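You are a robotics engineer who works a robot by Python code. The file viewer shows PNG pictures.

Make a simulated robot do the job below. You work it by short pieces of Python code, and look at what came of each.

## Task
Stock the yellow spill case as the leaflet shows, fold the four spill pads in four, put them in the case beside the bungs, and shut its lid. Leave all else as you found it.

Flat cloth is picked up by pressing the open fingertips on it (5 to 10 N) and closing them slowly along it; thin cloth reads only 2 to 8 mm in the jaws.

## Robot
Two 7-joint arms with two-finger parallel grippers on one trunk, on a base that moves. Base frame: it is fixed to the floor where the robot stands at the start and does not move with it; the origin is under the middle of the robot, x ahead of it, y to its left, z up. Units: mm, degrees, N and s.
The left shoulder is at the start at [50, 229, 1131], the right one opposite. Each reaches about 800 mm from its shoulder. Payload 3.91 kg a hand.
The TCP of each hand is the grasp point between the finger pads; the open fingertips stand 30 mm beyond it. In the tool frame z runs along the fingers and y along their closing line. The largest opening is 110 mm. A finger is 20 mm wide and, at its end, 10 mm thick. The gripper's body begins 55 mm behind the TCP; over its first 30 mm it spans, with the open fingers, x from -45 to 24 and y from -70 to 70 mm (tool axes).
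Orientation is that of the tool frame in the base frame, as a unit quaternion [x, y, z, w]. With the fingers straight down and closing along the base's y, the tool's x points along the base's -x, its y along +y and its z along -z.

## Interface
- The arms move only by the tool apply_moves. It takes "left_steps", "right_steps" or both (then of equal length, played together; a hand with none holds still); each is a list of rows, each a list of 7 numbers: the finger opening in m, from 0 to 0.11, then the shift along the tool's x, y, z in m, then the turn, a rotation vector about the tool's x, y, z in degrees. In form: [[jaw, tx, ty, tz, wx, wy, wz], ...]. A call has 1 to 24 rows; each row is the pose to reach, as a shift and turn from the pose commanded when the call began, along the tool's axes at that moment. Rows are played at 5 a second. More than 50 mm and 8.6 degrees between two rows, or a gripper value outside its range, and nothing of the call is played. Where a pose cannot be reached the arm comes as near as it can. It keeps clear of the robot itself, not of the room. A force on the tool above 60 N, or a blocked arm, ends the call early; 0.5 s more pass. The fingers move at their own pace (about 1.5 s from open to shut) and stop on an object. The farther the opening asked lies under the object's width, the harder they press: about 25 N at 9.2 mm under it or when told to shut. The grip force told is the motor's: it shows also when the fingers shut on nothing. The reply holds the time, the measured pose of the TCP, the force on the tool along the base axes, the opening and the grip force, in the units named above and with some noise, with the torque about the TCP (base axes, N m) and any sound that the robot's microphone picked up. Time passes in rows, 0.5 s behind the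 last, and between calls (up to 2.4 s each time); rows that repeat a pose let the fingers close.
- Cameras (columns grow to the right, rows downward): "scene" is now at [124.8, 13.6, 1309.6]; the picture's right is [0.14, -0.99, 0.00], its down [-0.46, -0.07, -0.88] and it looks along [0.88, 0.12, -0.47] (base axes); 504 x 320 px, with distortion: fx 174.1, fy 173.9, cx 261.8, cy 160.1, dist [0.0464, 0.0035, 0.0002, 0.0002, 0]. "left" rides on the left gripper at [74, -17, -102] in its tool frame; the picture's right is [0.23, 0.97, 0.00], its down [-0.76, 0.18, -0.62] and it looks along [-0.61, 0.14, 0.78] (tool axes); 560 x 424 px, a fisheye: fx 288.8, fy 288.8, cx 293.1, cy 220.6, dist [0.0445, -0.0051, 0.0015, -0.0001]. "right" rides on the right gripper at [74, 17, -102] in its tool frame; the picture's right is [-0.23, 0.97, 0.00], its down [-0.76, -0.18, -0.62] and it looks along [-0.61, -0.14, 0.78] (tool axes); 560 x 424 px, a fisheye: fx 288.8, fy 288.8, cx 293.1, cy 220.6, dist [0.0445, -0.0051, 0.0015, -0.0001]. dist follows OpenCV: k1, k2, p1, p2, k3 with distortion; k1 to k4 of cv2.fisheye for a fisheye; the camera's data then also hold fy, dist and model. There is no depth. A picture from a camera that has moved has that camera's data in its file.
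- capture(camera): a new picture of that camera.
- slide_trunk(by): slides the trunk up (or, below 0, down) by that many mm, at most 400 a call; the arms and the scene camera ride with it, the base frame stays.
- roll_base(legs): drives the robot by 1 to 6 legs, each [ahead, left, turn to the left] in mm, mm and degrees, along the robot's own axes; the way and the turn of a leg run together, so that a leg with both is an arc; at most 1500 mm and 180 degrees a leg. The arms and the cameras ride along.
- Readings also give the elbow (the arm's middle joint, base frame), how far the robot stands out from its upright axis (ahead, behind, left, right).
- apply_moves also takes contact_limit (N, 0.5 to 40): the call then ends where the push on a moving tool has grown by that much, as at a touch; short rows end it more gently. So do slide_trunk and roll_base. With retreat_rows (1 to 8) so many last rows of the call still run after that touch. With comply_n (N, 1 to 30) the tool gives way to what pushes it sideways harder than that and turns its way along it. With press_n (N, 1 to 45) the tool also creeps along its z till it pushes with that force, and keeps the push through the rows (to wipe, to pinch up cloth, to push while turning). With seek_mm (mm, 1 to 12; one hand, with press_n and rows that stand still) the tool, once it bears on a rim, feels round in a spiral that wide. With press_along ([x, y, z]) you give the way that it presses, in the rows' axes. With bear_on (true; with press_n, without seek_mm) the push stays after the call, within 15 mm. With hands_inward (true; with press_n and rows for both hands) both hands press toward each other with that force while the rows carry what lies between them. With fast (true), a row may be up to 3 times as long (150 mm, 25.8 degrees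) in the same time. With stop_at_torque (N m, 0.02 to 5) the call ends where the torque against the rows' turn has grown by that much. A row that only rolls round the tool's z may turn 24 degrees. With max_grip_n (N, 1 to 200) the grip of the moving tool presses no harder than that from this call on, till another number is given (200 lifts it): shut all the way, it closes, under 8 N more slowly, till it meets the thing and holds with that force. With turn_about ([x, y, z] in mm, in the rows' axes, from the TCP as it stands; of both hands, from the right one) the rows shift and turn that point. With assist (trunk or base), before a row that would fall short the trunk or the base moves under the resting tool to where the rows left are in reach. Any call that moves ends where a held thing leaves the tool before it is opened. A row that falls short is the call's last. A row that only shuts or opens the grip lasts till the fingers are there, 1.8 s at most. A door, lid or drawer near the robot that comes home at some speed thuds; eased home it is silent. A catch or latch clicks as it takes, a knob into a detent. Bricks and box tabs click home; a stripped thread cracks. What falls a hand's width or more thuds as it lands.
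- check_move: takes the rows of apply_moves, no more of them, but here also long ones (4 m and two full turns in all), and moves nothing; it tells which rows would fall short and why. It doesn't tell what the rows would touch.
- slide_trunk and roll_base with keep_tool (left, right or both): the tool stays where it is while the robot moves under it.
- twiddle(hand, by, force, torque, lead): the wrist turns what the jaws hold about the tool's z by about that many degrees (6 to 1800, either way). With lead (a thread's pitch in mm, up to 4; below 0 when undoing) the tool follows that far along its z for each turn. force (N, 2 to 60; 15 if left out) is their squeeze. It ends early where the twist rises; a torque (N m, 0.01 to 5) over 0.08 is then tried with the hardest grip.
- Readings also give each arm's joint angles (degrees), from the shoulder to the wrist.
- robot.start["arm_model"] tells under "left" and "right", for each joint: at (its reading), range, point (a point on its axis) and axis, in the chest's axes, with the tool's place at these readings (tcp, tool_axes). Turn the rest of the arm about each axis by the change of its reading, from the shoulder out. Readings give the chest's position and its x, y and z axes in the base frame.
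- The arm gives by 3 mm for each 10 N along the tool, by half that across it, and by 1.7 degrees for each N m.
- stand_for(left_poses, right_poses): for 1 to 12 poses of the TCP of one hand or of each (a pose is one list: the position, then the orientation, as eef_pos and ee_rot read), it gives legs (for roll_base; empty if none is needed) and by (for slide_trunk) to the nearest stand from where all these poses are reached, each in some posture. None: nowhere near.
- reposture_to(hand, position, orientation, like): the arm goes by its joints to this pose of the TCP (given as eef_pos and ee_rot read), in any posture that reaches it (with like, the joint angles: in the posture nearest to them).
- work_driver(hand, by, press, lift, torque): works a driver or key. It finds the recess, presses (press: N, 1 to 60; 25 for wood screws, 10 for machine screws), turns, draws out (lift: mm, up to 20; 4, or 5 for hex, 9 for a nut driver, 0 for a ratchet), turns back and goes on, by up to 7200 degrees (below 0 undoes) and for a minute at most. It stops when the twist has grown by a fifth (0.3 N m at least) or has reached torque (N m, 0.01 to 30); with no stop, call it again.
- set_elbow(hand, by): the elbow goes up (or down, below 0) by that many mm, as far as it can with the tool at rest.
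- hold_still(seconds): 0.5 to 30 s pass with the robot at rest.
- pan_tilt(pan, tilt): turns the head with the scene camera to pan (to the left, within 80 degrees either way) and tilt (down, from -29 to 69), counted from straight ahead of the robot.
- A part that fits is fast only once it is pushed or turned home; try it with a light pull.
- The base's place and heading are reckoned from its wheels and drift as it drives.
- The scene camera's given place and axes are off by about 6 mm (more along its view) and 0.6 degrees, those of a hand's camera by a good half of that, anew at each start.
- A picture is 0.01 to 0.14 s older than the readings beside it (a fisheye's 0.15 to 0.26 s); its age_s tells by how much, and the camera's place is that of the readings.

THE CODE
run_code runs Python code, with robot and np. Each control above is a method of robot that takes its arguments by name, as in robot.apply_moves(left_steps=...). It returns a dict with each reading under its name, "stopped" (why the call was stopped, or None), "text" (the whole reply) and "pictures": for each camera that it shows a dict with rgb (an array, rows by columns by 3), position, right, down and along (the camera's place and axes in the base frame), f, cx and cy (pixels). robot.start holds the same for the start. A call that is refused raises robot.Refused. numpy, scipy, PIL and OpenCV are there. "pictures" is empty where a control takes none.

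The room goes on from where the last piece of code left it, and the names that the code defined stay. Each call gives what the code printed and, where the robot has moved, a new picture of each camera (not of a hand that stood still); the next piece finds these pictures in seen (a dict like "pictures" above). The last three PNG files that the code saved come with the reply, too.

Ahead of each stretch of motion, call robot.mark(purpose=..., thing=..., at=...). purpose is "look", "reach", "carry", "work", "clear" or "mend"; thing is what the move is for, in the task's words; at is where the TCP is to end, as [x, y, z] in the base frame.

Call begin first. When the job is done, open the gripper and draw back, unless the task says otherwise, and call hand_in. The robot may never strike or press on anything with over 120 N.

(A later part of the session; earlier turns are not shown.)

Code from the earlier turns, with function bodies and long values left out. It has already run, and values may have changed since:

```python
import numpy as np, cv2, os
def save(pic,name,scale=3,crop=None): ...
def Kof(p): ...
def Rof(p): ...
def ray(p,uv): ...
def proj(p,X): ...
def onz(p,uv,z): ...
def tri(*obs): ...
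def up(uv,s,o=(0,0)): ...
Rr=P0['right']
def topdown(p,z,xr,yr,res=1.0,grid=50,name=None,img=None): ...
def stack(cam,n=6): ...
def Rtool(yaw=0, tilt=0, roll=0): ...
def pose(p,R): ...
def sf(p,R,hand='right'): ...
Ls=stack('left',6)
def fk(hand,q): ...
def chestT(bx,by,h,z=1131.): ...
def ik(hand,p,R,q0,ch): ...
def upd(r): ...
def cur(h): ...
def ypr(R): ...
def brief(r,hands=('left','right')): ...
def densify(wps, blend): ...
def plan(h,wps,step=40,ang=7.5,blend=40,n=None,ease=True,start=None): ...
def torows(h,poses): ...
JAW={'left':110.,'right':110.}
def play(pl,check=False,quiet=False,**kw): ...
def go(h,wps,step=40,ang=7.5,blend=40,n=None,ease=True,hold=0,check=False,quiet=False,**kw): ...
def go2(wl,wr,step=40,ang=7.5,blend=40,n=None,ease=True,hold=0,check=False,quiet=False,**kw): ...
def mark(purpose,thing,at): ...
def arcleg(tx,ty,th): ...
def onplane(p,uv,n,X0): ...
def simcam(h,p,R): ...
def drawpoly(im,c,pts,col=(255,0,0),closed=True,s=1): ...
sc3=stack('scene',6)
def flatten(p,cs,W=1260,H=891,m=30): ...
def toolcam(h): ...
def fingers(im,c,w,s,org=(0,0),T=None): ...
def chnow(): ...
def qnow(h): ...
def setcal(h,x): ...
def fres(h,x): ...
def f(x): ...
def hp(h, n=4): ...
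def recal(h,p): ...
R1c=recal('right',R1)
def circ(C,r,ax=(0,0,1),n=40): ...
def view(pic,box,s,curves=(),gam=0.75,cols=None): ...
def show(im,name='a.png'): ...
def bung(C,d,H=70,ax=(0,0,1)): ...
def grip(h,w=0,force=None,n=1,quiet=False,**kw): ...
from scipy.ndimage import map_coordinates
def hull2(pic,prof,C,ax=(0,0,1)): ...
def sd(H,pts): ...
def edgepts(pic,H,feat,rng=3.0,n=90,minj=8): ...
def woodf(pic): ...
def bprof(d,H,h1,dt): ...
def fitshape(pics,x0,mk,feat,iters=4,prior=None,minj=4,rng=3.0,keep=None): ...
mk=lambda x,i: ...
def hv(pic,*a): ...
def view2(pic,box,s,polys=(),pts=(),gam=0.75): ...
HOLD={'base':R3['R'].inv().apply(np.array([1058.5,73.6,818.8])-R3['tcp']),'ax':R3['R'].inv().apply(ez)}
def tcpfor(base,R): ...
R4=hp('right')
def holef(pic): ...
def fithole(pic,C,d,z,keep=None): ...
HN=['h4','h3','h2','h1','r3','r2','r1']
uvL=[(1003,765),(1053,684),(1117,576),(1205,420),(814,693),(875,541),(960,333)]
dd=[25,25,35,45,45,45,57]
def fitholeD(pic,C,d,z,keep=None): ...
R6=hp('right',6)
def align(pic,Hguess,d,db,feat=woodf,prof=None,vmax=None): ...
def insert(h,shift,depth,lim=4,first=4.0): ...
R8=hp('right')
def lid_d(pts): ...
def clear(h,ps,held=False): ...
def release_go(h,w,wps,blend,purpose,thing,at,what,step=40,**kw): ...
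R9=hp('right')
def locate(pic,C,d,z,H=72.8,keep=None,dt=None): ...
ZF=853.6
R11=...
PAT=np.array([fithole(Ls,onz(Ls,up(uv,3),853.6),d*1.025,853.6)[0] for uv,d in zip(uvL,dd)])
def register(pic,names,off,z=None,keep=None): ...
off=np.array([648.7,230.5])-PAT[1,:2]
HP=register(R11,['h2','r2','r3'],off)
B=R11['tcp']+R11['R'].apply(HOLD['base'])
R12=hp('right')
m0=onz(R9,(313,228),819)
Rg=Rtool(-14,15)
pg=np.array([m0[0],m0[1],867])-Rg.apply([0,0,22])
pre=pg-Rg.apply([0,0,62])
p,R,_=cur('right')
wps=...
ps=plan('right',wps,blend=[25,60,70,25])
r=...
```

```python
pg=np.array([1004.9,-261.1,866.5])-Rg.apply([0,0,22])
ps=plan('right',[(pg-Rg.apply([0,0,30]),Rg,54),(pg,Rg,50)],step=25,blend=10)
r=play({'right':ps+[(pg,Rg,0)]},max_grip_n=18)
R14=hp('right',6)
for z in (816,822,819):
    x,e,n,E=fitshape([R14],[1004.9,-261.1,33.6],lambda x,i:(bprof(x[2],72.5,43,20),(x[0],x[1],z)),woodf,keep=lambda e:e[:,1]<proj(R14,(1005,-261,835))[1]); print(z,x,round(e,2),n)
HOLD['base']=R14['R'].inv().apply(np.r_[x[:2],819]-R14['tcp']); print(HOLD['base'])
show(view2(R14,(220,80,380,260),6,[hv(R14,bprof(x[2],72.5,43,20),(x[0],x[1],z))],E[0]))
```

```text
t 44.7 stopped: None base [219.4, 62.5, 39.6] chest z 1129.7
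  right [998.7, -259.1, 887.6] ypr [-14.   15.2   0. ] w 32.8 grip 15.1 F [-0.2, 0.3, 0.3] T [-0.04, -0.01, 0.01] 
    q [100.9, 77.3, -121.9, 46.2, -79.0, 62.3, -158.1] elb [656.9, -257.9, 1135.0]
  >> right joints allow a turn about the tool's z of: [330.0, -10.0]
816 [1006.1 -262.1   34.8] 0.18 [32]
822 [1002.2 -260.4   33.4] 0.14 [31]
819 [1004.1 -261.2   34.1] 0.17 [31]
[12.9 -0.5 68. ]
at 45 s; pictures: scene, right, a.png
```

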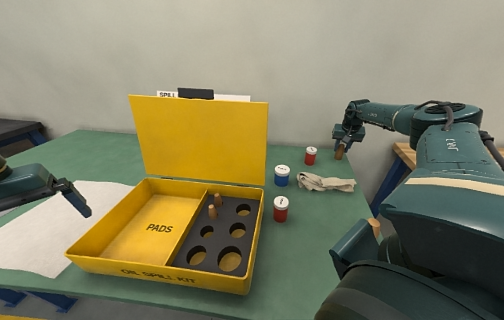

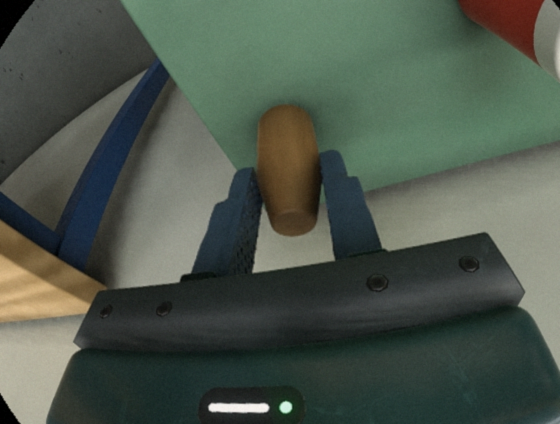

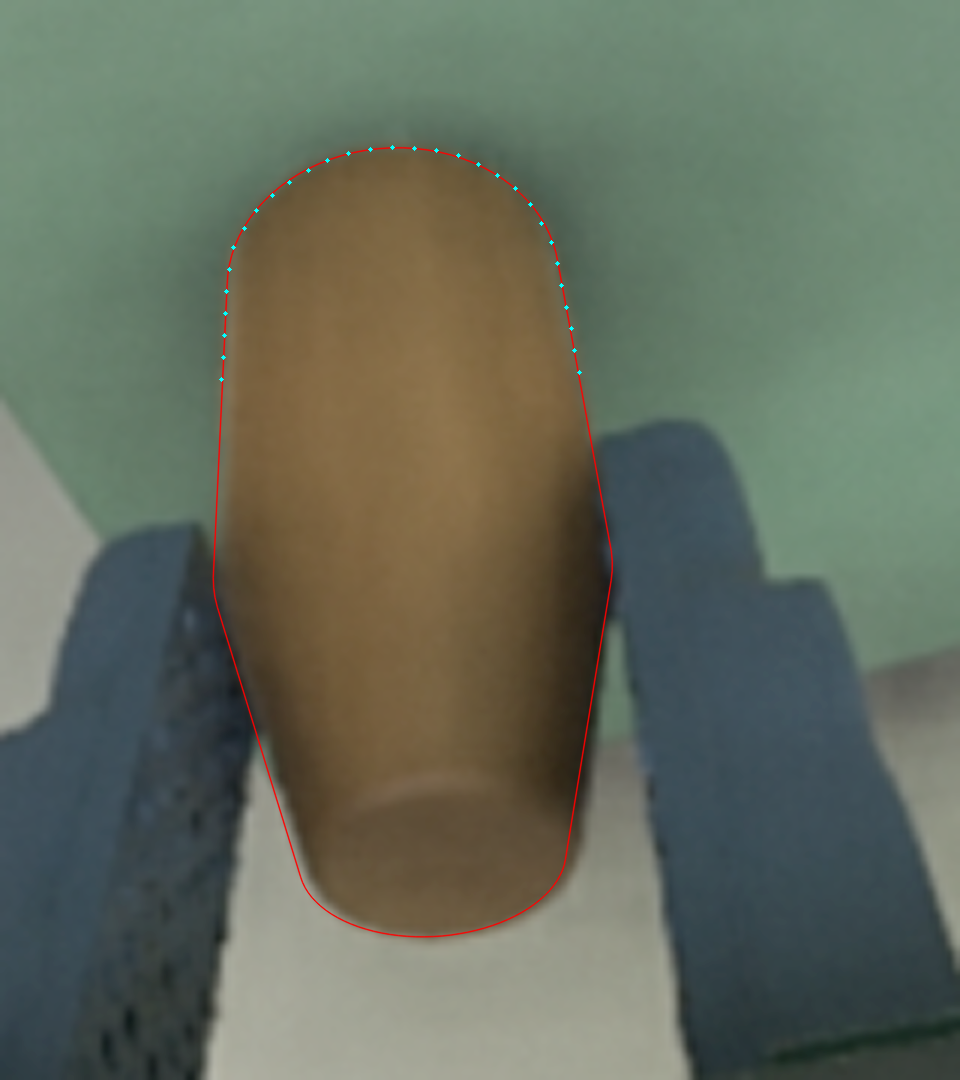

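```python
HOLD['base']=R14['R'].inv().apply(np.array([1003.4,-260.9,820.2])-R14['tcp'])
Hh=np.array([599.3,236.5,ZF]); Rp=Rtool(4,15)
p,R,_=cur('right')
wps=[(p+[-20,2,90],R),((700,-50,1020),Rtool(-3,15)),((600,135,1015),Rp),(tcpfor(Hh+[-4,-2,75],Rp),Rp),(tcpfor(Hh+[0,0,10],Rp),Rp)]
ps=plan('right',wps,blend=[35,70,50,30]); clear('right',ps,True)
r=play({'right':ps},check=True)
def overview(pic,names,target,d,db):
    HP=register(pic,names,off); B=pic['tcp']+pic['R'].apply(HOLD['base']); print('foot',B,'shift',HP[target]-B); uv=proj(pic,B)
    show(view(pic,(uv[0]-75,uv[1]-55,uv[0]+75,uv[1]+55),8,[circ(HP[target],d/2),circ(B,db/2)],cols=[(255,0,0),(0,255,0)])); return HP[target]-B
if 'every row' in r['text']:
    mark("carry","medium bung to its hole",tcpfor(Hh+[0,0,-31],Rp))
    r=play({'right':ps})
    R15=hp('right',6); sh=overview(R15,['h1','r2','r3'],'h2',35.5,33.8)
```

```text
hand/arm gap to lid 81 102 ik err 0.0 q end [ 105.1   29.5 -109.   118.3  -96.5   82.   -56. ]
21 rows; every row is in reach
t 49.3 stopped: None base [219.4, 62.5, 39.6] chest z 1129.8
  right [593.8, 235.8, 931.8] ypr [ 4.3 15.1 -0.1] w 32.8 grip 14.7 F [-0.2, 0.3, -0.1] T [-0.04, 0.0, 0.02] 
    q [107.8, 28.6, -111.8, 118.6, -95.1, 79.6, -55.7] elb [693.0, -12.1, 1208.1]
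  >> right joints allow a turn about the tool's z of: [230.0, -110.0]
scale 0.9805 rot 0.19 res [0.3 0.7 0.5] d [45.4 46.2 46.6] [46.7 46.6 46.5]
foot [598.4 235.9 864.1] shift [  1.6   2.6 -10.5]
at 49 s; pictures: scene, right, a.png
```

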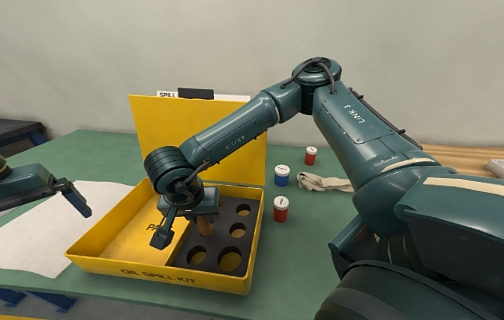

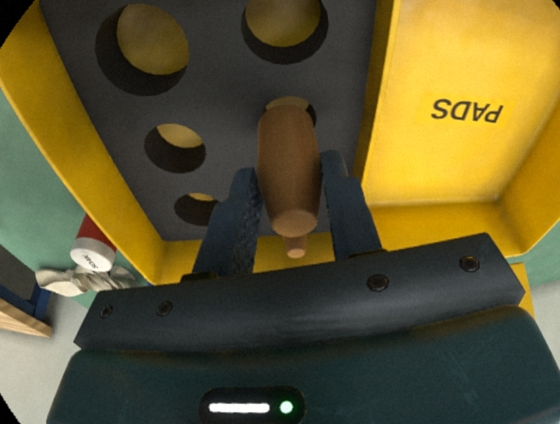

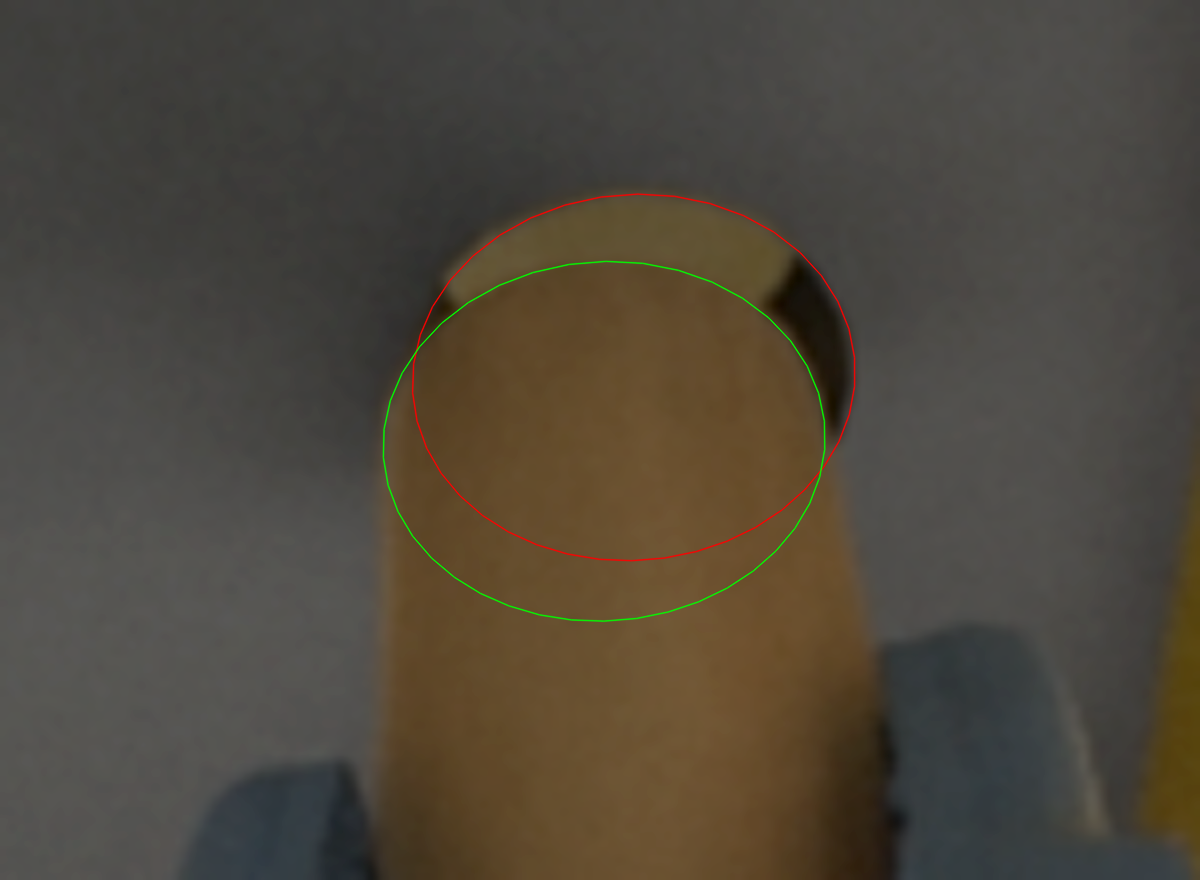

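```python
r=insert('right',(1.0,2.1,-9.8),37)
```

```text
t 51.9 stopped: stopped in row 10 (right hand): the force on the tool changed by as much as was asked; the commanded pose now lies on the row's line, as far along as the tool got base [219.4, 62.5, 39.6] chest z 1129.9
  right [594.6, 236.8, 892.1] ypr [ 4.3 15.1 -0.1] w 32.8 grip 14.8 F [-0.1, 0.3, -0.1] T [-0.04, 0.02, 0.02] 
    q [103.8, 27.1, -115.5, 117.3, -100.4, 76.2, -53.7] elb [694.9, -1.0, 1189.1]
  >> right joints allow a turn about the tool's z of: [230.0, -120.0]
  >> stopped in row 10 (right hand): the force on the tool changed by as much as was asked; the commanded pose now lies on the row's line, as far along as the tool got
foot now [599.1 236.7 824.3]
at 52 s; pictures: scene, right
```

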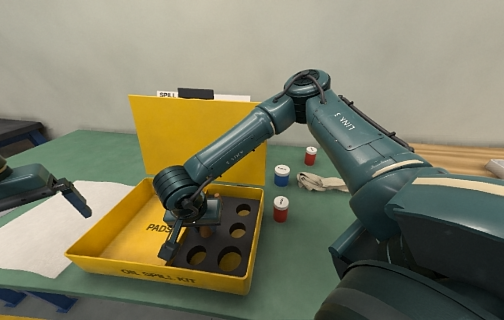

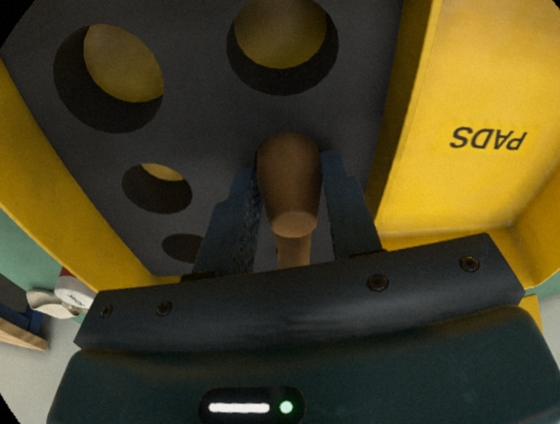

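```python
print(onz(recal('right',Rr),up((1121,589),3),891),onz(sc3,up((1003,752),8,(250,130)),891))
g0=np.array([619,-203,819.])
Rg=Rtool(-8,-6); pg=np.array([g0[0],g0[1],866.5])-Rg.apply([0,0,22]); pre=pg-Rg.apply([0,0,62])
p,R,_=cur('right')
wps=[(p+[-5,-2,60],R,46),((640,90,990),Rtool(0,5),54),((660,-110,985),Rtool(-6,-4),64),(pre,Rg,68)]
JAW['right']=46
ps=plan('right',wps,blend=[25,60,50]); clear('right',ps); r=play({'right':ps},check=True)
print(ik('right',pg,Rg,qnow('right'),chnow()))
```

```text
[ 605.7 -201.   891. ] [ 615.1 -200.1  891. ]
hand/arm gap to lid 80 103 ik err 0.0 q end [ 115.7  132.5  -99.2  133.8  -90.7  113.  -128.9]
14 rows; every row is in reach
(array([  88.7,  131.3, -101.6,  134. ,  -93.5,   84.2, -129.7]), np.float64(0.0), np.float64(0.0), array([[ 359.7,  -32.7, 1129.9],
       [ 400.7,  -82.3, 1129.9],
       [ 398. , -175.2, 1131.3],
       [ 411.2, -392.8, 1130. ],
       [ 493.6, -343.2, 1111.3],
       [ 640.9, -206.1, 1077.4],
       [ 635.3, -205.4, 1022.7]]))
at 52 s; pictures: scene
```

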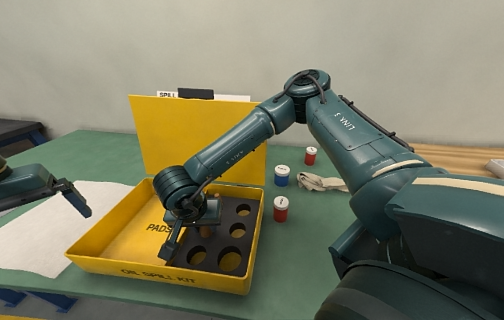

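```python
g0=np.array([615,-202,819.]); pg=np.array([g0[0],g0[1],866.5])-Rg.apply([0,0,22]); pre=pg-Rg.apply([0,0,62]); wps[-1]=(pre,Rg,68)
r=release_go('right',46,wps,[25,60,50],"reach","large bung",pg,"medium bung")
R16=hp('right')
x,E=locate(R16,g0,44,819); uv=proj(R16,np.r_[x[:2],855])
show(view2(R16,(uv[0]-90,uv[1]-70,uv[0]+90,uv[1]+90),6,[hv(R16,bprof(x[2],x[3],43,x[4]),(x[0],x[1],819))],E[0]))
```

```text
t 55.8 stopped: None base [219.4, 62.5, 39.6] chest z 1128.9
  right [623.1, -203.8, 950.2] ypr [-8.2 -6.2 -0.1] w 67.8 grip 0.1 F [0.0, 0.1, -0.1] T [-0.01, 0.0, 0.0] 
    q [91.3, 132.0, -88.2, 134.5, -83.9, 96.7, -129.3] elb [408.0, -392.9, 1125.0]
  >> right joints allow a turn about the tool's z of: [300.0, -40.0]
[ 612.4 -203.1   44.6   71.6   27.8] 0.21 [90]
at 56 s; pictures: scene, right, a.png
```

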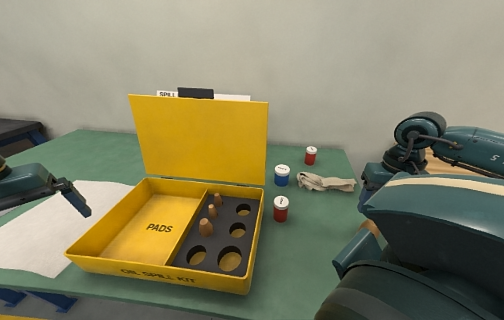

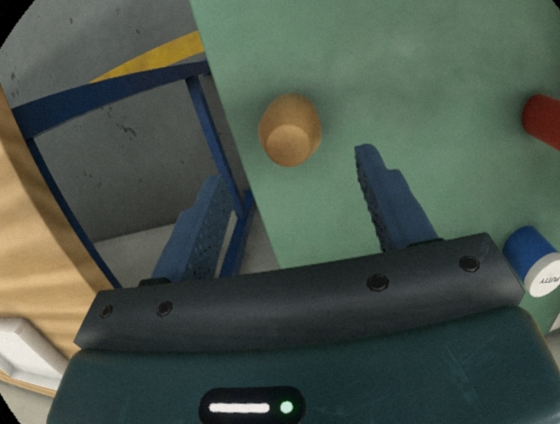

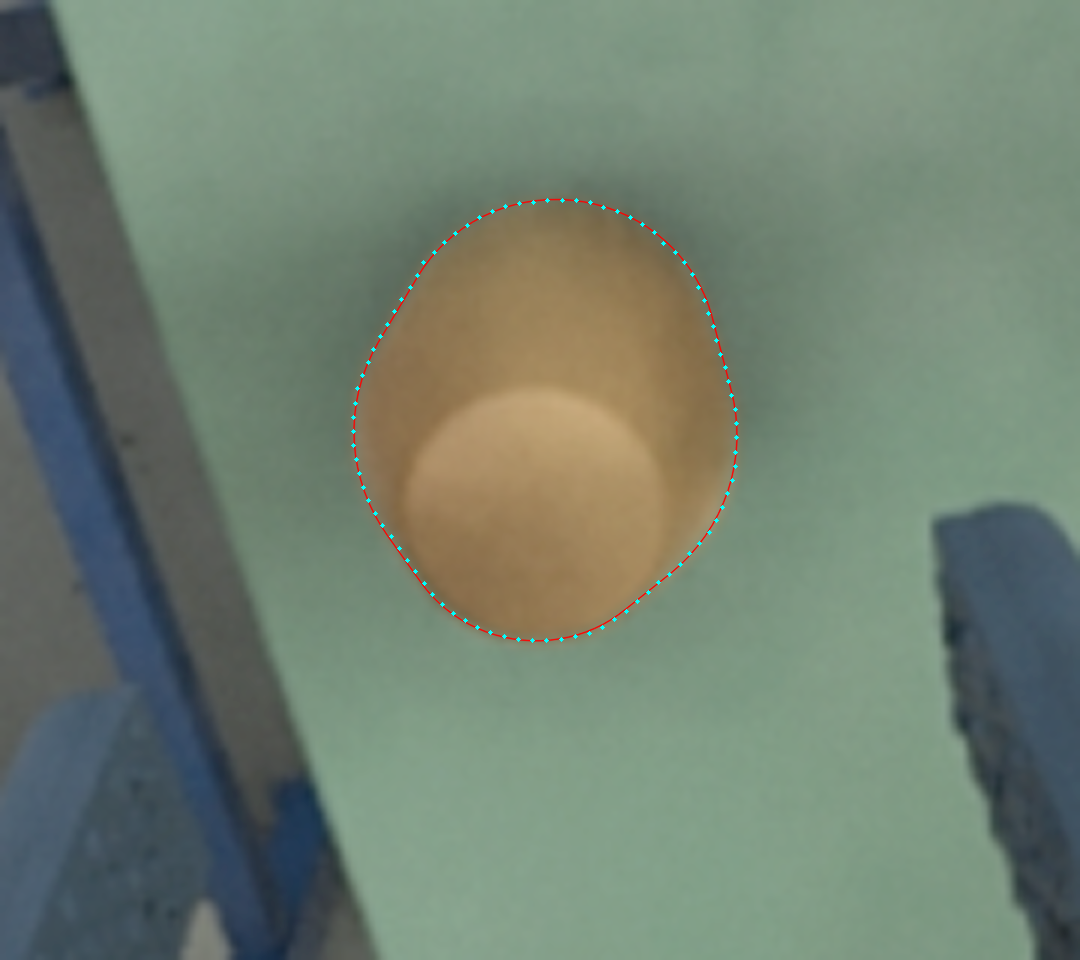

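```python
pg=np.array([611.8,-202.8,868])-Rg.apply([0,0,22])
ps=plan('right',[(pg-Rg.apply([0,0,30]),Rg,64),(pg,Rg,60)],step=25,blend=10)
r=play({'right':ps+[(pg,Rg,0)]},max_grip_n=18)
R17=hp('right',6)
for z in (816,819,825,822):
    x,e,n,E=fitshape([R17],[612,-203,44],lambda x,i:(bprof(x[2],72.5,43,27),(x[0],x[1],z)),woodf,keep=lambda e:e[:,1]<proj(R17,(612,-203,825))[1]); print(z,x,round(e,2),n)
show(view2(R17,(220,100,380,280),6,[hv(R17,bprof(x[2],72.5,43,27),(x[0],x[1],z))],E[0]))
print('divider',onz(R11,(367,100),853.6),onz(R11,(361,200),853.6),'right wall',onz(R11,(97,100),853.6),onz(R11,(131,200),853.6))
```

```text
t 58.0 stopped: None base [219.4, 62.5, 39.6] chest z 1131.5
  right [613.9, -202.9, 889.1] ypr [-7.9 -5.8  0.1] w 42.7 grip 16.6 F [0.0, 0.0, 0.2] T [0.0, -0.01, 0.0] 
    q [91.0, 133.0, -103.1, 135.5, -94.9, 85.6, -129.7] elb [401.8, -393.2, 1124.1]
  >> right joints allow a turn about the tool's z of: [300.0, -40.0]
816 [ 612.2 -203.6   45. ] 0.17 [33]
819 [ 611.3 -203.1   44.2] 0.17 [33]
825 [ 609.4 -202.2   42.8] 0.15 [33]
822 [ 610.3 -202.7   43.5] 0.14 [32]
divider [628.  284.2 853.6] [705.7 277.6 853.6] right wall [589.3 103.8 853.6] [674.7  93.  853.6]
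at 58 s; pictures: scene, right, a.png
```

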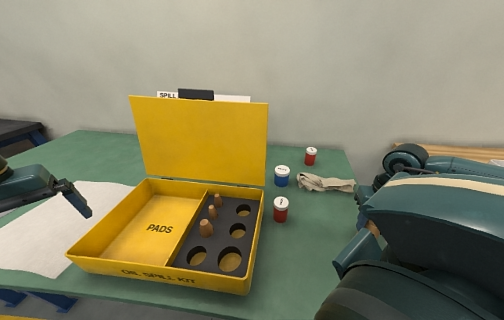

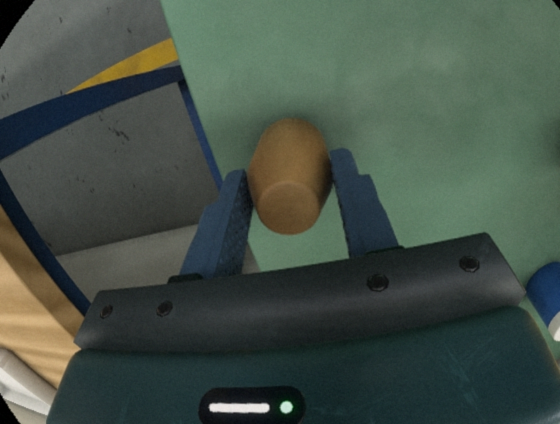

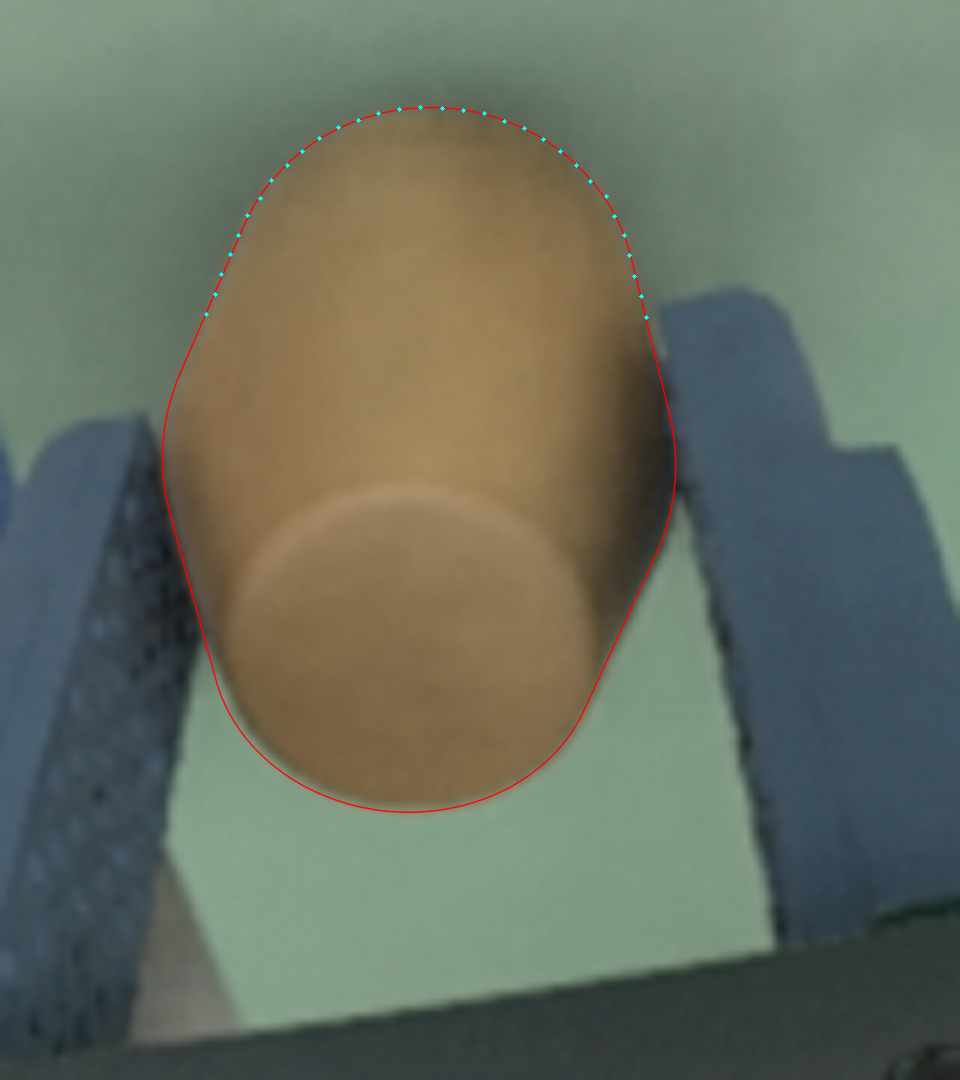

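```python
HOLD['base']=R17['R'].inv().apply(np.array([610.6,-202.8,821.2])-R17['tcp'])
Hh=np.array([538.8,245.0,ZF+0.8]); Rp=Rtool(4,-6)
p,R,_=cur('right')
wps=[(p+[15,10,85],R),((640,-30,1005),Rtool(-4,-6)),((555,175,1005),Rp),(tcpfor(Hh+[-1,-3,70],Rp),Rp),(tcpfor(Hh+[0,0,11],Rp),Rp)]
ps=plan('right',wps,blend=[35,70,40,30]); clear('right',ps,True)
r=play({'right':ps},check=True)
if 'every row' in r['text']:
    mark("carry","large bung to its hole",tcpfor(Hh+[0,0,-31],Rp))
    r=play({'right':ps})
    R18=hp('right',6); sh=overview(R18,['r1','r2'],'h1',45.6,43.7)
```

```text
hand/arm gap to lid 101 77 ik err 0.0 q end [ 87.8  31.4 -89.4 113.8 -86.6  87.5 -62.1]
16 rows; every row is in reach
t 61.6 stopped: None base [219.4, 62.5, 39.6] chest z 1129.7
  right [542.5, 245.3, 934.1] ypr [ 4.1 -6.2  0.1] w 42.7 grip 16.6 F [0.0, 0.1, -0.5] T [-0.02, 0.0, 0.0] 
    q [85.3, 31.4, -86.0, 113.8, -87.7, 90.0, -62.1] elb [704.0, -19.0, 1108.0]
  >> right joints allow a turn about the tool's z of: [230.0, -110.0]
scale 0.9691 rot -0.69 res [0. 0.] d [57.7 45.5] [59.5 46.6]
foot [538.9 245.1 866.1] shift [  0.5   1.  -12.5]
at 62 s; pictures: scene, right, a.png
```

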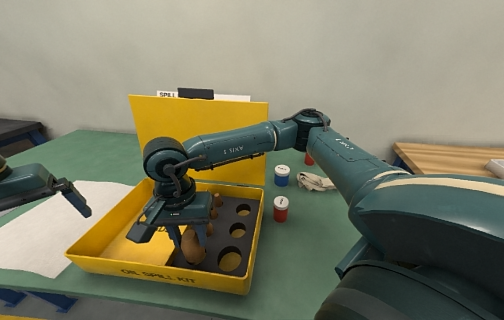

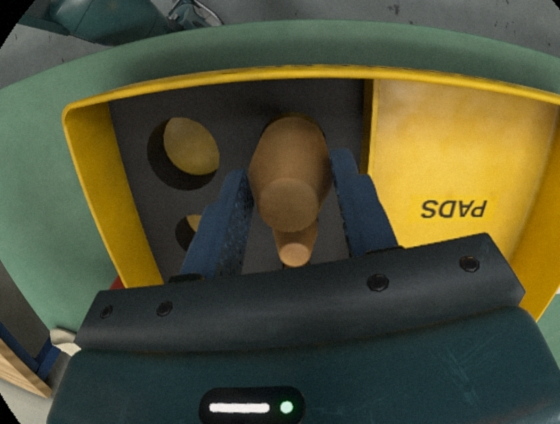

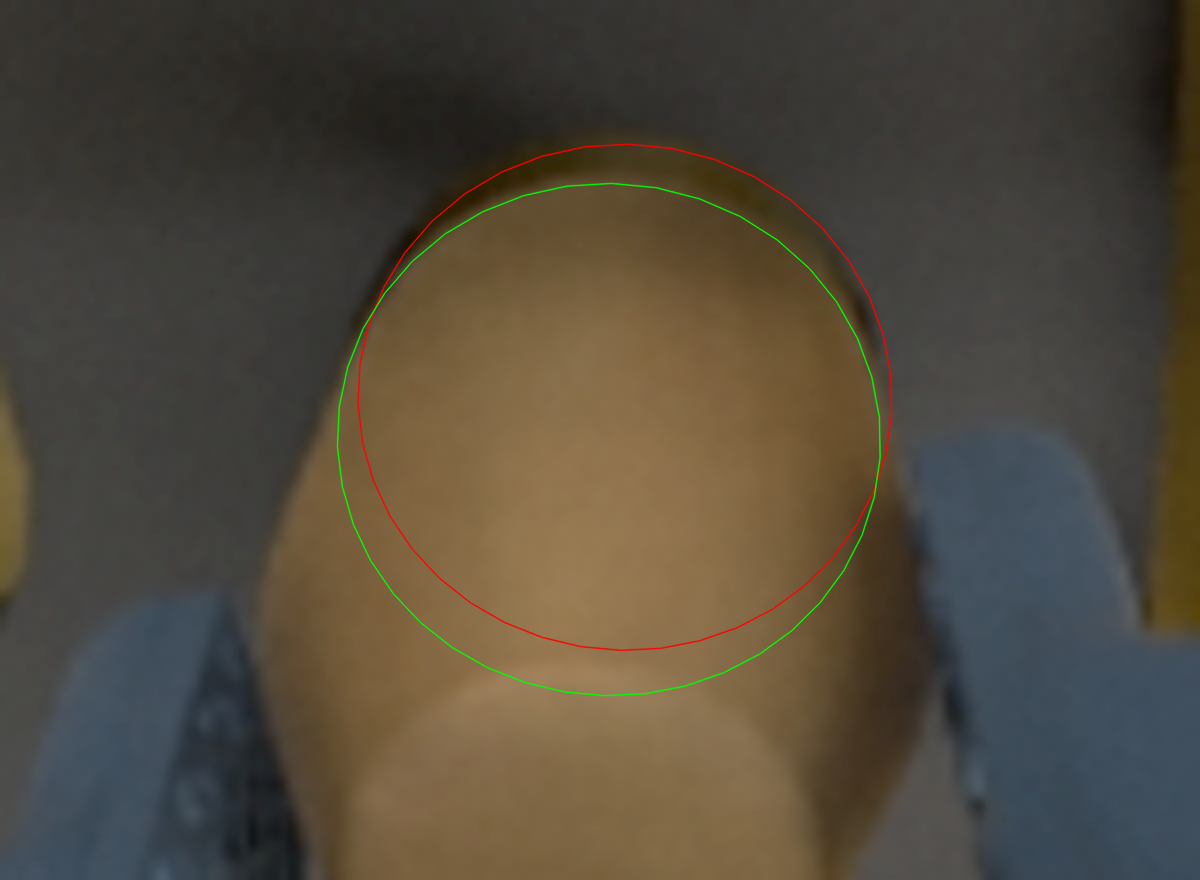

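```python
r=insert('right',(0.1,0.1,-12.5),36)
```

```text
t 64.2 stopped: stopped in row 10 (right hand): the force on the tool changed by as much as was asked; the commanded pose now lies on the row's line, as far along as the tool got base [219.4, 62.5, 39.6] chest z 1129.7
  right [543.0, 245.1, 893.8] ypr [ 4.1 -6.2  0.1] w 42.7 grip 16.9 F [0.1, 0.1, 0.2] T [-0.03, 0.03, 0.0] 
    q [81.2, 31.4, -89.1, 113.1, -92.9, 86.7, -63.0] elb [701.9, -19.9, 1087.8]
  >> right joints allow a turn about the tool's z of: [230.0, -100.0]
  >> stopped in row 10 (right hand): the force on the tool changed by as much as was asked; the commanded pose now lies on the row's line, as far along as the tool got
foot now [538.9 244.8 826. ]
at 64 s; pictures: scene, right
```

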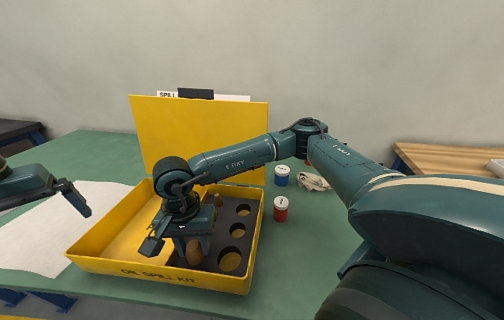

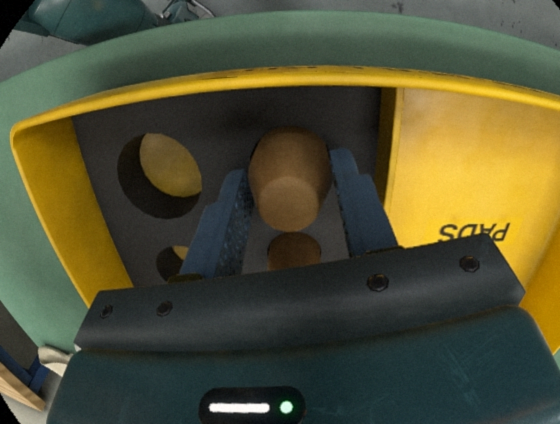

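```python
def tubf(pic):
    im=pic['rgb'].astype(float); g=100*(im[...,1]-np.maximum(im[...,0],im[...,2]))/(im.sum(2)/3+15); return cv2.GaussianBlur(-np.clip(g,-2,30),(0,0),0.6)
def tprof(d,H,dc): return [(0,d/2),(H-13,dc/2),(H,dc/2)]
mk=lambda x,i:(tprof(x[2],x[3],x[4]),(x[0],x[1],819.5))
x,e,n,E=fitshape([R9],[965,-117,43,70,44],mk,tubf,iters=5,rng=6,minj=3); print('redB',x,e,n); xB=x
uv=proj(R9,(965,-117,855)); a=view2(R9,(uv[0]-70,uv[1]-70,uv[0]+70,uv[1]+70),6,[hv(R9,*mk(x,0))],E[0])
print('redA',onz(R11,(65.5,237),819.5+x[3]),onz(R4,up((135,420),3),819.5+x[3]),onz(sc3,up((250,574),8,(250,130)),819.5+x[3]))
print('blue',onz(sc3,up((259,308),8,(250,130)),885),onz(R16,(524,244),819))
print('rim',onz(R11,(47,100),903),onz(R11,(100,240),903))
show(a)
```

```text
redB [ 963.7 -119.3   46.    71.5   43.9] 0.31741884747023147 [90]
redA [675.6  39.1 891. ] [677.2  30.9 891. ] [678.8  37.3 891. ]
blue [844.2  22.8 885. ] [839.7  26.1 819. ]
rim [573.8 108.5 903. ] [674.4  89.5 903. ]
at 64 s; pictures: a.png
```

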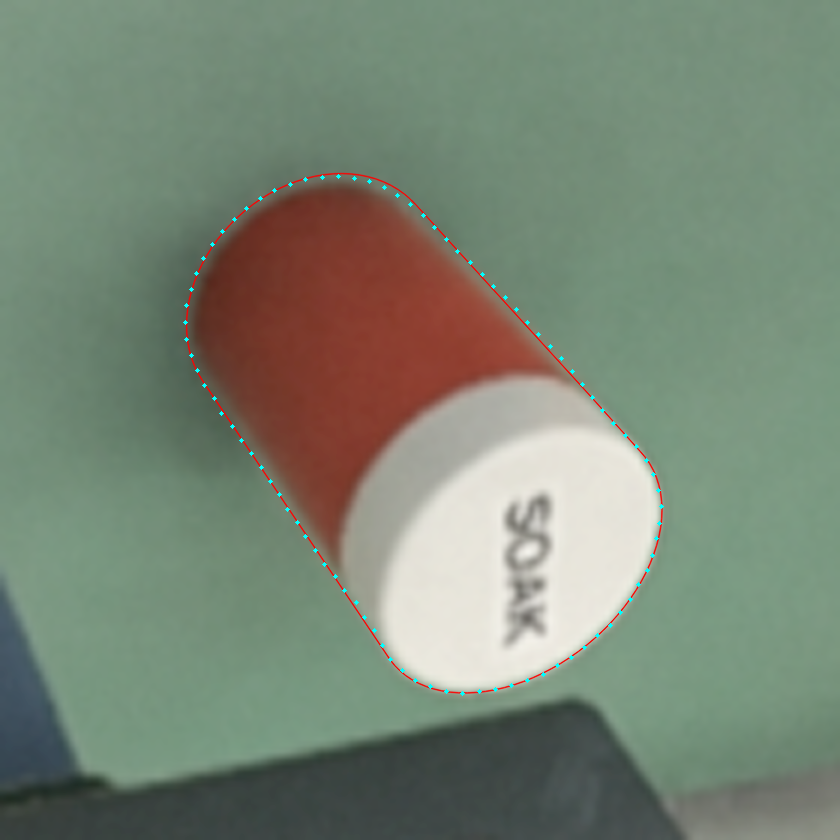

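```python
_edgepts=edgepts
def edgepts(pic,H,feat,rng=3.0,n=90,minj=8):
    if feat.ndim==2: return _edgepts(pic,H,feat,rng,n,minj)
    V=H.points[H.vertices]; V=np.vstack([V,V[:1]]); L_=np.r_[0,np.cumsum(np.linalg.norm(np.diff(V,axis=0),axis=1))]
    s=np.linspace(0,L_[-1],n,endpoint=False); g=lambda s:np.c_[np.interp(s%L_[-1],L_,V[:,0]),np.interp(s%L_[-1],L_,V[:,1])]
    P_=g(s); T=g(s+0.5)-g(s-0.5); N=np.c_[T[:,1],-T[:,0]]; N/=np.linalg.norm(N,axis=1,keepdims=True)
    t=np.arange(-rng,rng+0.01,0.25); Q=P_[:,None]+t[None,:,None]*N[:,None]
    F=np.stack([map_coordinates(feat[...,c],[Q[...,1],Q[...,0]],order=3,mode='nearest') for c in range(3)],-1); G=np.linalg.norm(np.gradient(F,axis=1),axis=-1)*4
    out=[]
    for i in range(n):
        k=G[i].argmax()
        if G[i,k]>minj and 0<k<len(t)-1:
            w=np.clip(G[i]-0.5*G[i,k],0,None)*(np.abs(t-t[k])<1.6); out.append(P_[i]+N[i]*(w@t)/w.sum())
    return np.array(out).reshape(-1,2)
def colf(pic): return cv2.GaussianBlur(pic['rgb'].astype(float),(0,0),0.5)
x,e,n,E=fitshape([R9],[963.7,-119.3,43,71,44],mk,colf,iters=4,rng=3,minj=5); print('redB',x,e,n); xB=x
Rg=Rtool(40,12); g0=np.array([677,37,819.5]); pg=np.array([g0[0],g0[1],872])-Rg.apply([0,0,22]); pre=pg+[-8,-6,62]
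p,R,_=cur('right')
wps=[(p+[3,-2,60],R,52),((620,110,985),Rtool(25,5),58),(pre,Rg,62)]
JAW['right']=52
ps=plan('right',wps,blend=[25,50]); clear('right',ps); r=play({'right':ps},check=True)
def locate_t(pic,C,d,z,H=71,rng=5):
    mk=lambda x,i:(tprof(x[2],x[3],x[4]),(x[0],x[1],z))
    x,e,n,E=fitshape([pic],[C[0],C[1],d,H,d+1],mk,colf,iters=5,rng=rng,minj=6); print(x,round(e,2),n); uv=proj(pic,np.r_[x[:2],855])
    show(view2(pic,(uv[0]-100,uv[1]-70,uv[0]+100,uv[1]+90),6,[hv(pic,*mk(x,0))],E[0])); return x
if 'every row' in r['text']:
    r=release_go('right',52,wps,[25,50],"reach","near red tub",pg,"large bung")
    R19=hp('right'); x=locate_t(R19,g0,43,820)
```

```text
redB [ 963.2 -119.7   42.2   72.3   42.7] 0.2844203499368432 [87]
hand/arm gap to lid 75 73 ik err 0.0 q end [  86.6   87.2  -83.7  139.3  -97.3   84.6 -127.9]
9 rows; every row is in reach
t 66.9 stopped: None base [219.4, 62.5, 39.6] chest z 1129.7
  right [664.9, 27.4, 956.0] ypr [39.9 12.2 -0. ] w 61.8 grip 0.0 F [0.0, 0.2, 0.3] T [-0.04, 0.02, 0.01] 
    q [82.9, 87.4, -79.8, 139.6, -97.5, 84.7, -127.8] elb [624.0, -298.0, 1129.0]
  >> right joints allow a turn about the tool's z of: [300.0, -40.0]
[674.6  30.3  43.5  71.8  43.6] 0.29 [89]
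at 67 s; pictures: scene, right, a.png
```

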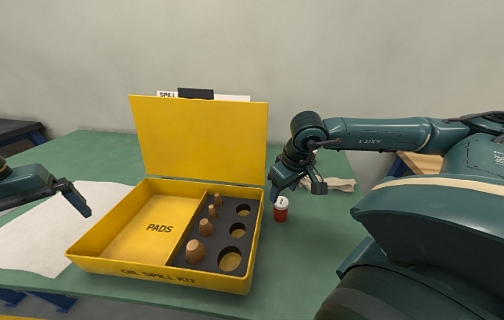

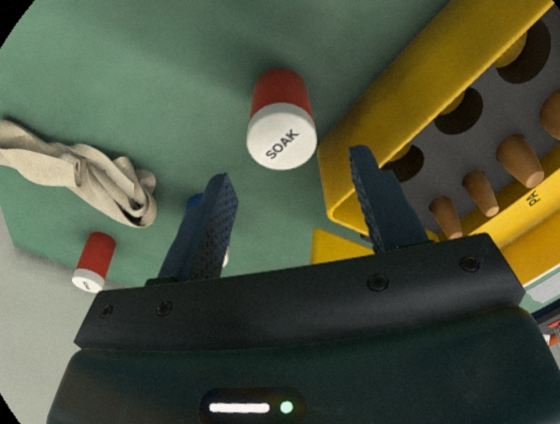

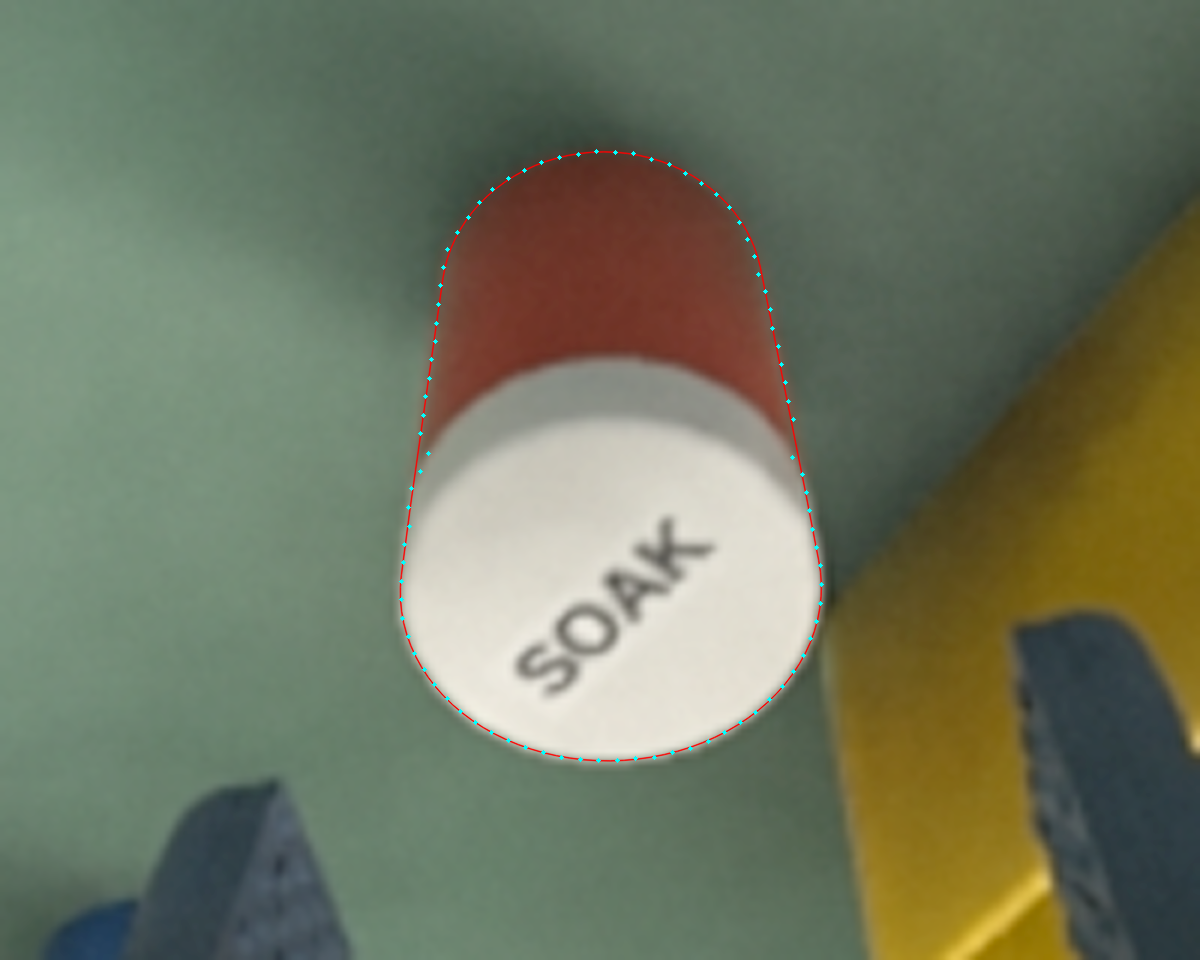

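```python
pg=np.array([674.6,30.3,873])-Rg.apply([0,0,22])
ps=plan('right',[(pg+[-1,0,34],Rg,60),(pg,Rg,58)],step=25,blend=10)
r=play({'right':ps+[(pg,Rg,0)]},max_grip_n=16)
def footfit(pic,C,d,H=72,zs=(816,819,825,822)):
    out={}
    for z in zs:
        mk=lambda x,i:(tprof(x[2],H,x[2]),(x[0],x[1],z))
        x,e,n,E=fitshape([pic],[C[0],C[1],d],mk,colf,minj=5,rng=5,keep=lambda e:e[:,1]<proj(pic,(C[0],C[1],z+10))[1]); print(z,x,round(e,2),n); out[z]=x
    show(view2(pic,(210,80,390,280),5,[hv(pic,*mk(x,0))],E[0])); return out
R20=hp('right',6); ff=footfit(R20,(674.6,30.3),43.5)
```

```text
t 69.2 stopped: None base [219.4, 62.5, 39.6] chest z 1129.7
  right [671.3, 27.6, 893.8] ypr [39.8 11.7  0.2] w 43.3 grip 14.2 F [-0.2, 0.2, 0.2] T [-0.03, -0.02, 0.02] 
    q [74.2, 86.4, -85.8, 137.1, -108.4, 75.5, -127.3] elb [627.1, -295.0, 1120.1]
  >> right joints allow a turn about the tool's z of: [300.0, -40.0]
816 [675.7  31.7  45.1] 0.12 [27]
819 [674.   30.7  44.2] 0.16 [28]
825 [670.7  28.9  42.4] 0.24 [30]
822 [672.4  29.8  43.4] 0.17 [28]
at 69 s; pictures: scene, right, a.png
```

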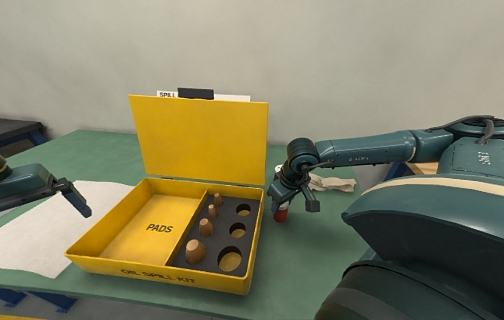

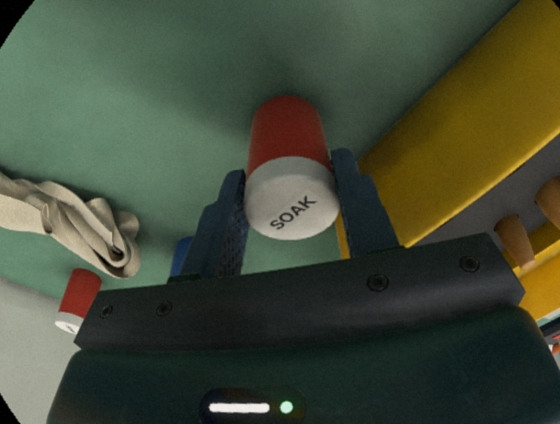

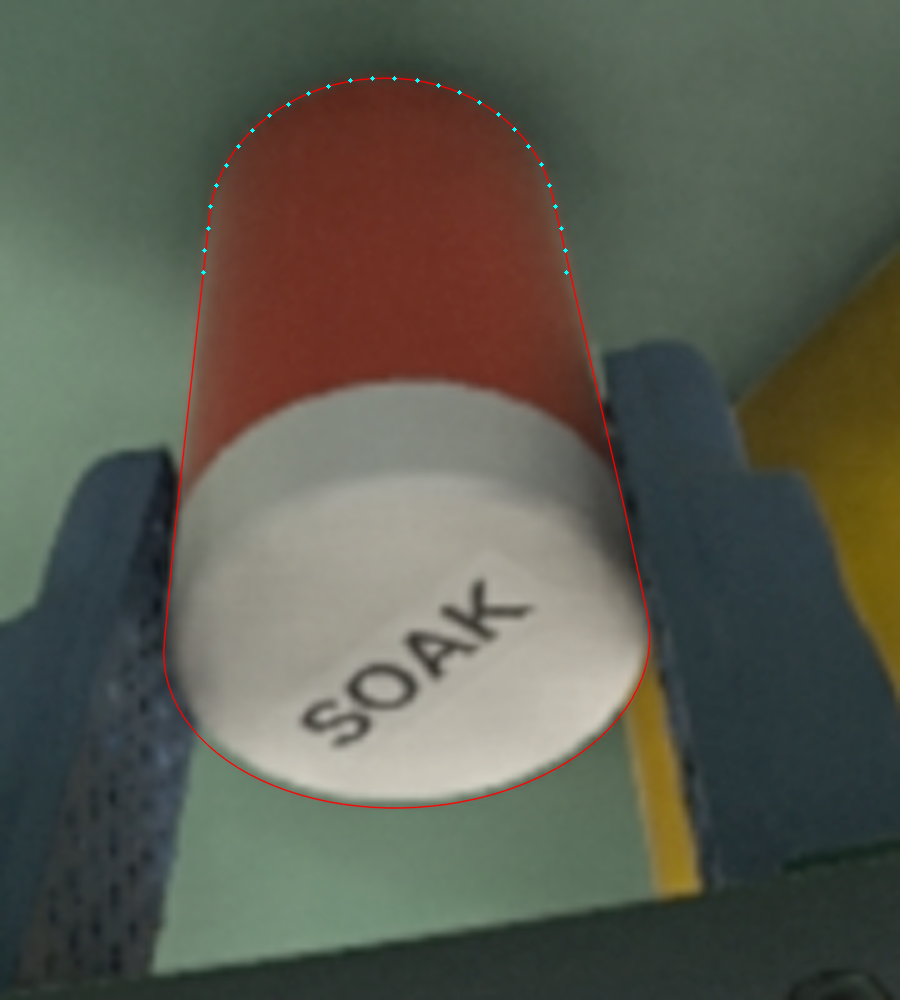

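```python
HOLD['base']=R20['R'].inv().apply(np.array([673.5,30.5,820])-R20['tcp'])
Hh=np.array([673,146.0,ZF+0.5]); Rp=Rtool(4,11.7)
p,R,_=cur('right')
wps=[(p+[-2,0,115],Rtool(30,11.7)),(tcpfor(Hh+[-10,0,85],Rp),Rp),(tcpfor(Hh+[0,0,12],Rp),Rp)]
ps=plan('right',wps,blend=[25,25],step=35); clear('right',ps,True)
print(np.array([q[0]+q[1].apply(HOLD['base']) for q in ps]))
r=play({'right':ps},check=True)
if 'every row' in r['text']:
    mark("carry","red tub to the rear tub hole",tcpfor(Hh+[0,0,-31],Rp))
    r=play({'right':ps})
    R21=hp('right',6); sh=overview(R21,['r2'],'r3',45.6,44) if False else None
    save(R21,'a.png',3)
```

```text
hand/arm gap to lid 47 90 ik err 0.0 q end [  83.    55.4  -82.7  123.9 -103.9   96.2  -77.2]
[[673.5  29.6 839.8]
 [673.   29.4 873.2]
 [672.6  29.2 906.6]
 [671.3  40.8 932.8]
 [669.   70.6 936.3]
 [666.5 102.8 937.5]
 [664.3 133.1 936.7]
 [666.7 146.  912.4]
 [671.2 146.  879.3]
 [673.  146.  866.1]]
10 rows; every row is in reach
t 71.7 stopped: None base [219.4, 62.5, 39.6] chest z 1125.2
  right [669.7, 146.4, 940.4] ypr [ 4.3 11.8 -0.1] w 43.3 grip 14.0 F [0.0, 0.2, -0.9] T [-0.03, 0.0, 0.01] 
    q [87.3, 55.4, -86.6, 123.8, -102.2, 94.7, -76.9] elb [704.9, -147.1, 1117.0]
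  >> right joints allow a turn about the tool's z of: [250.0, -90.0]
at 72 s; pictures: scene, right, a.png
```

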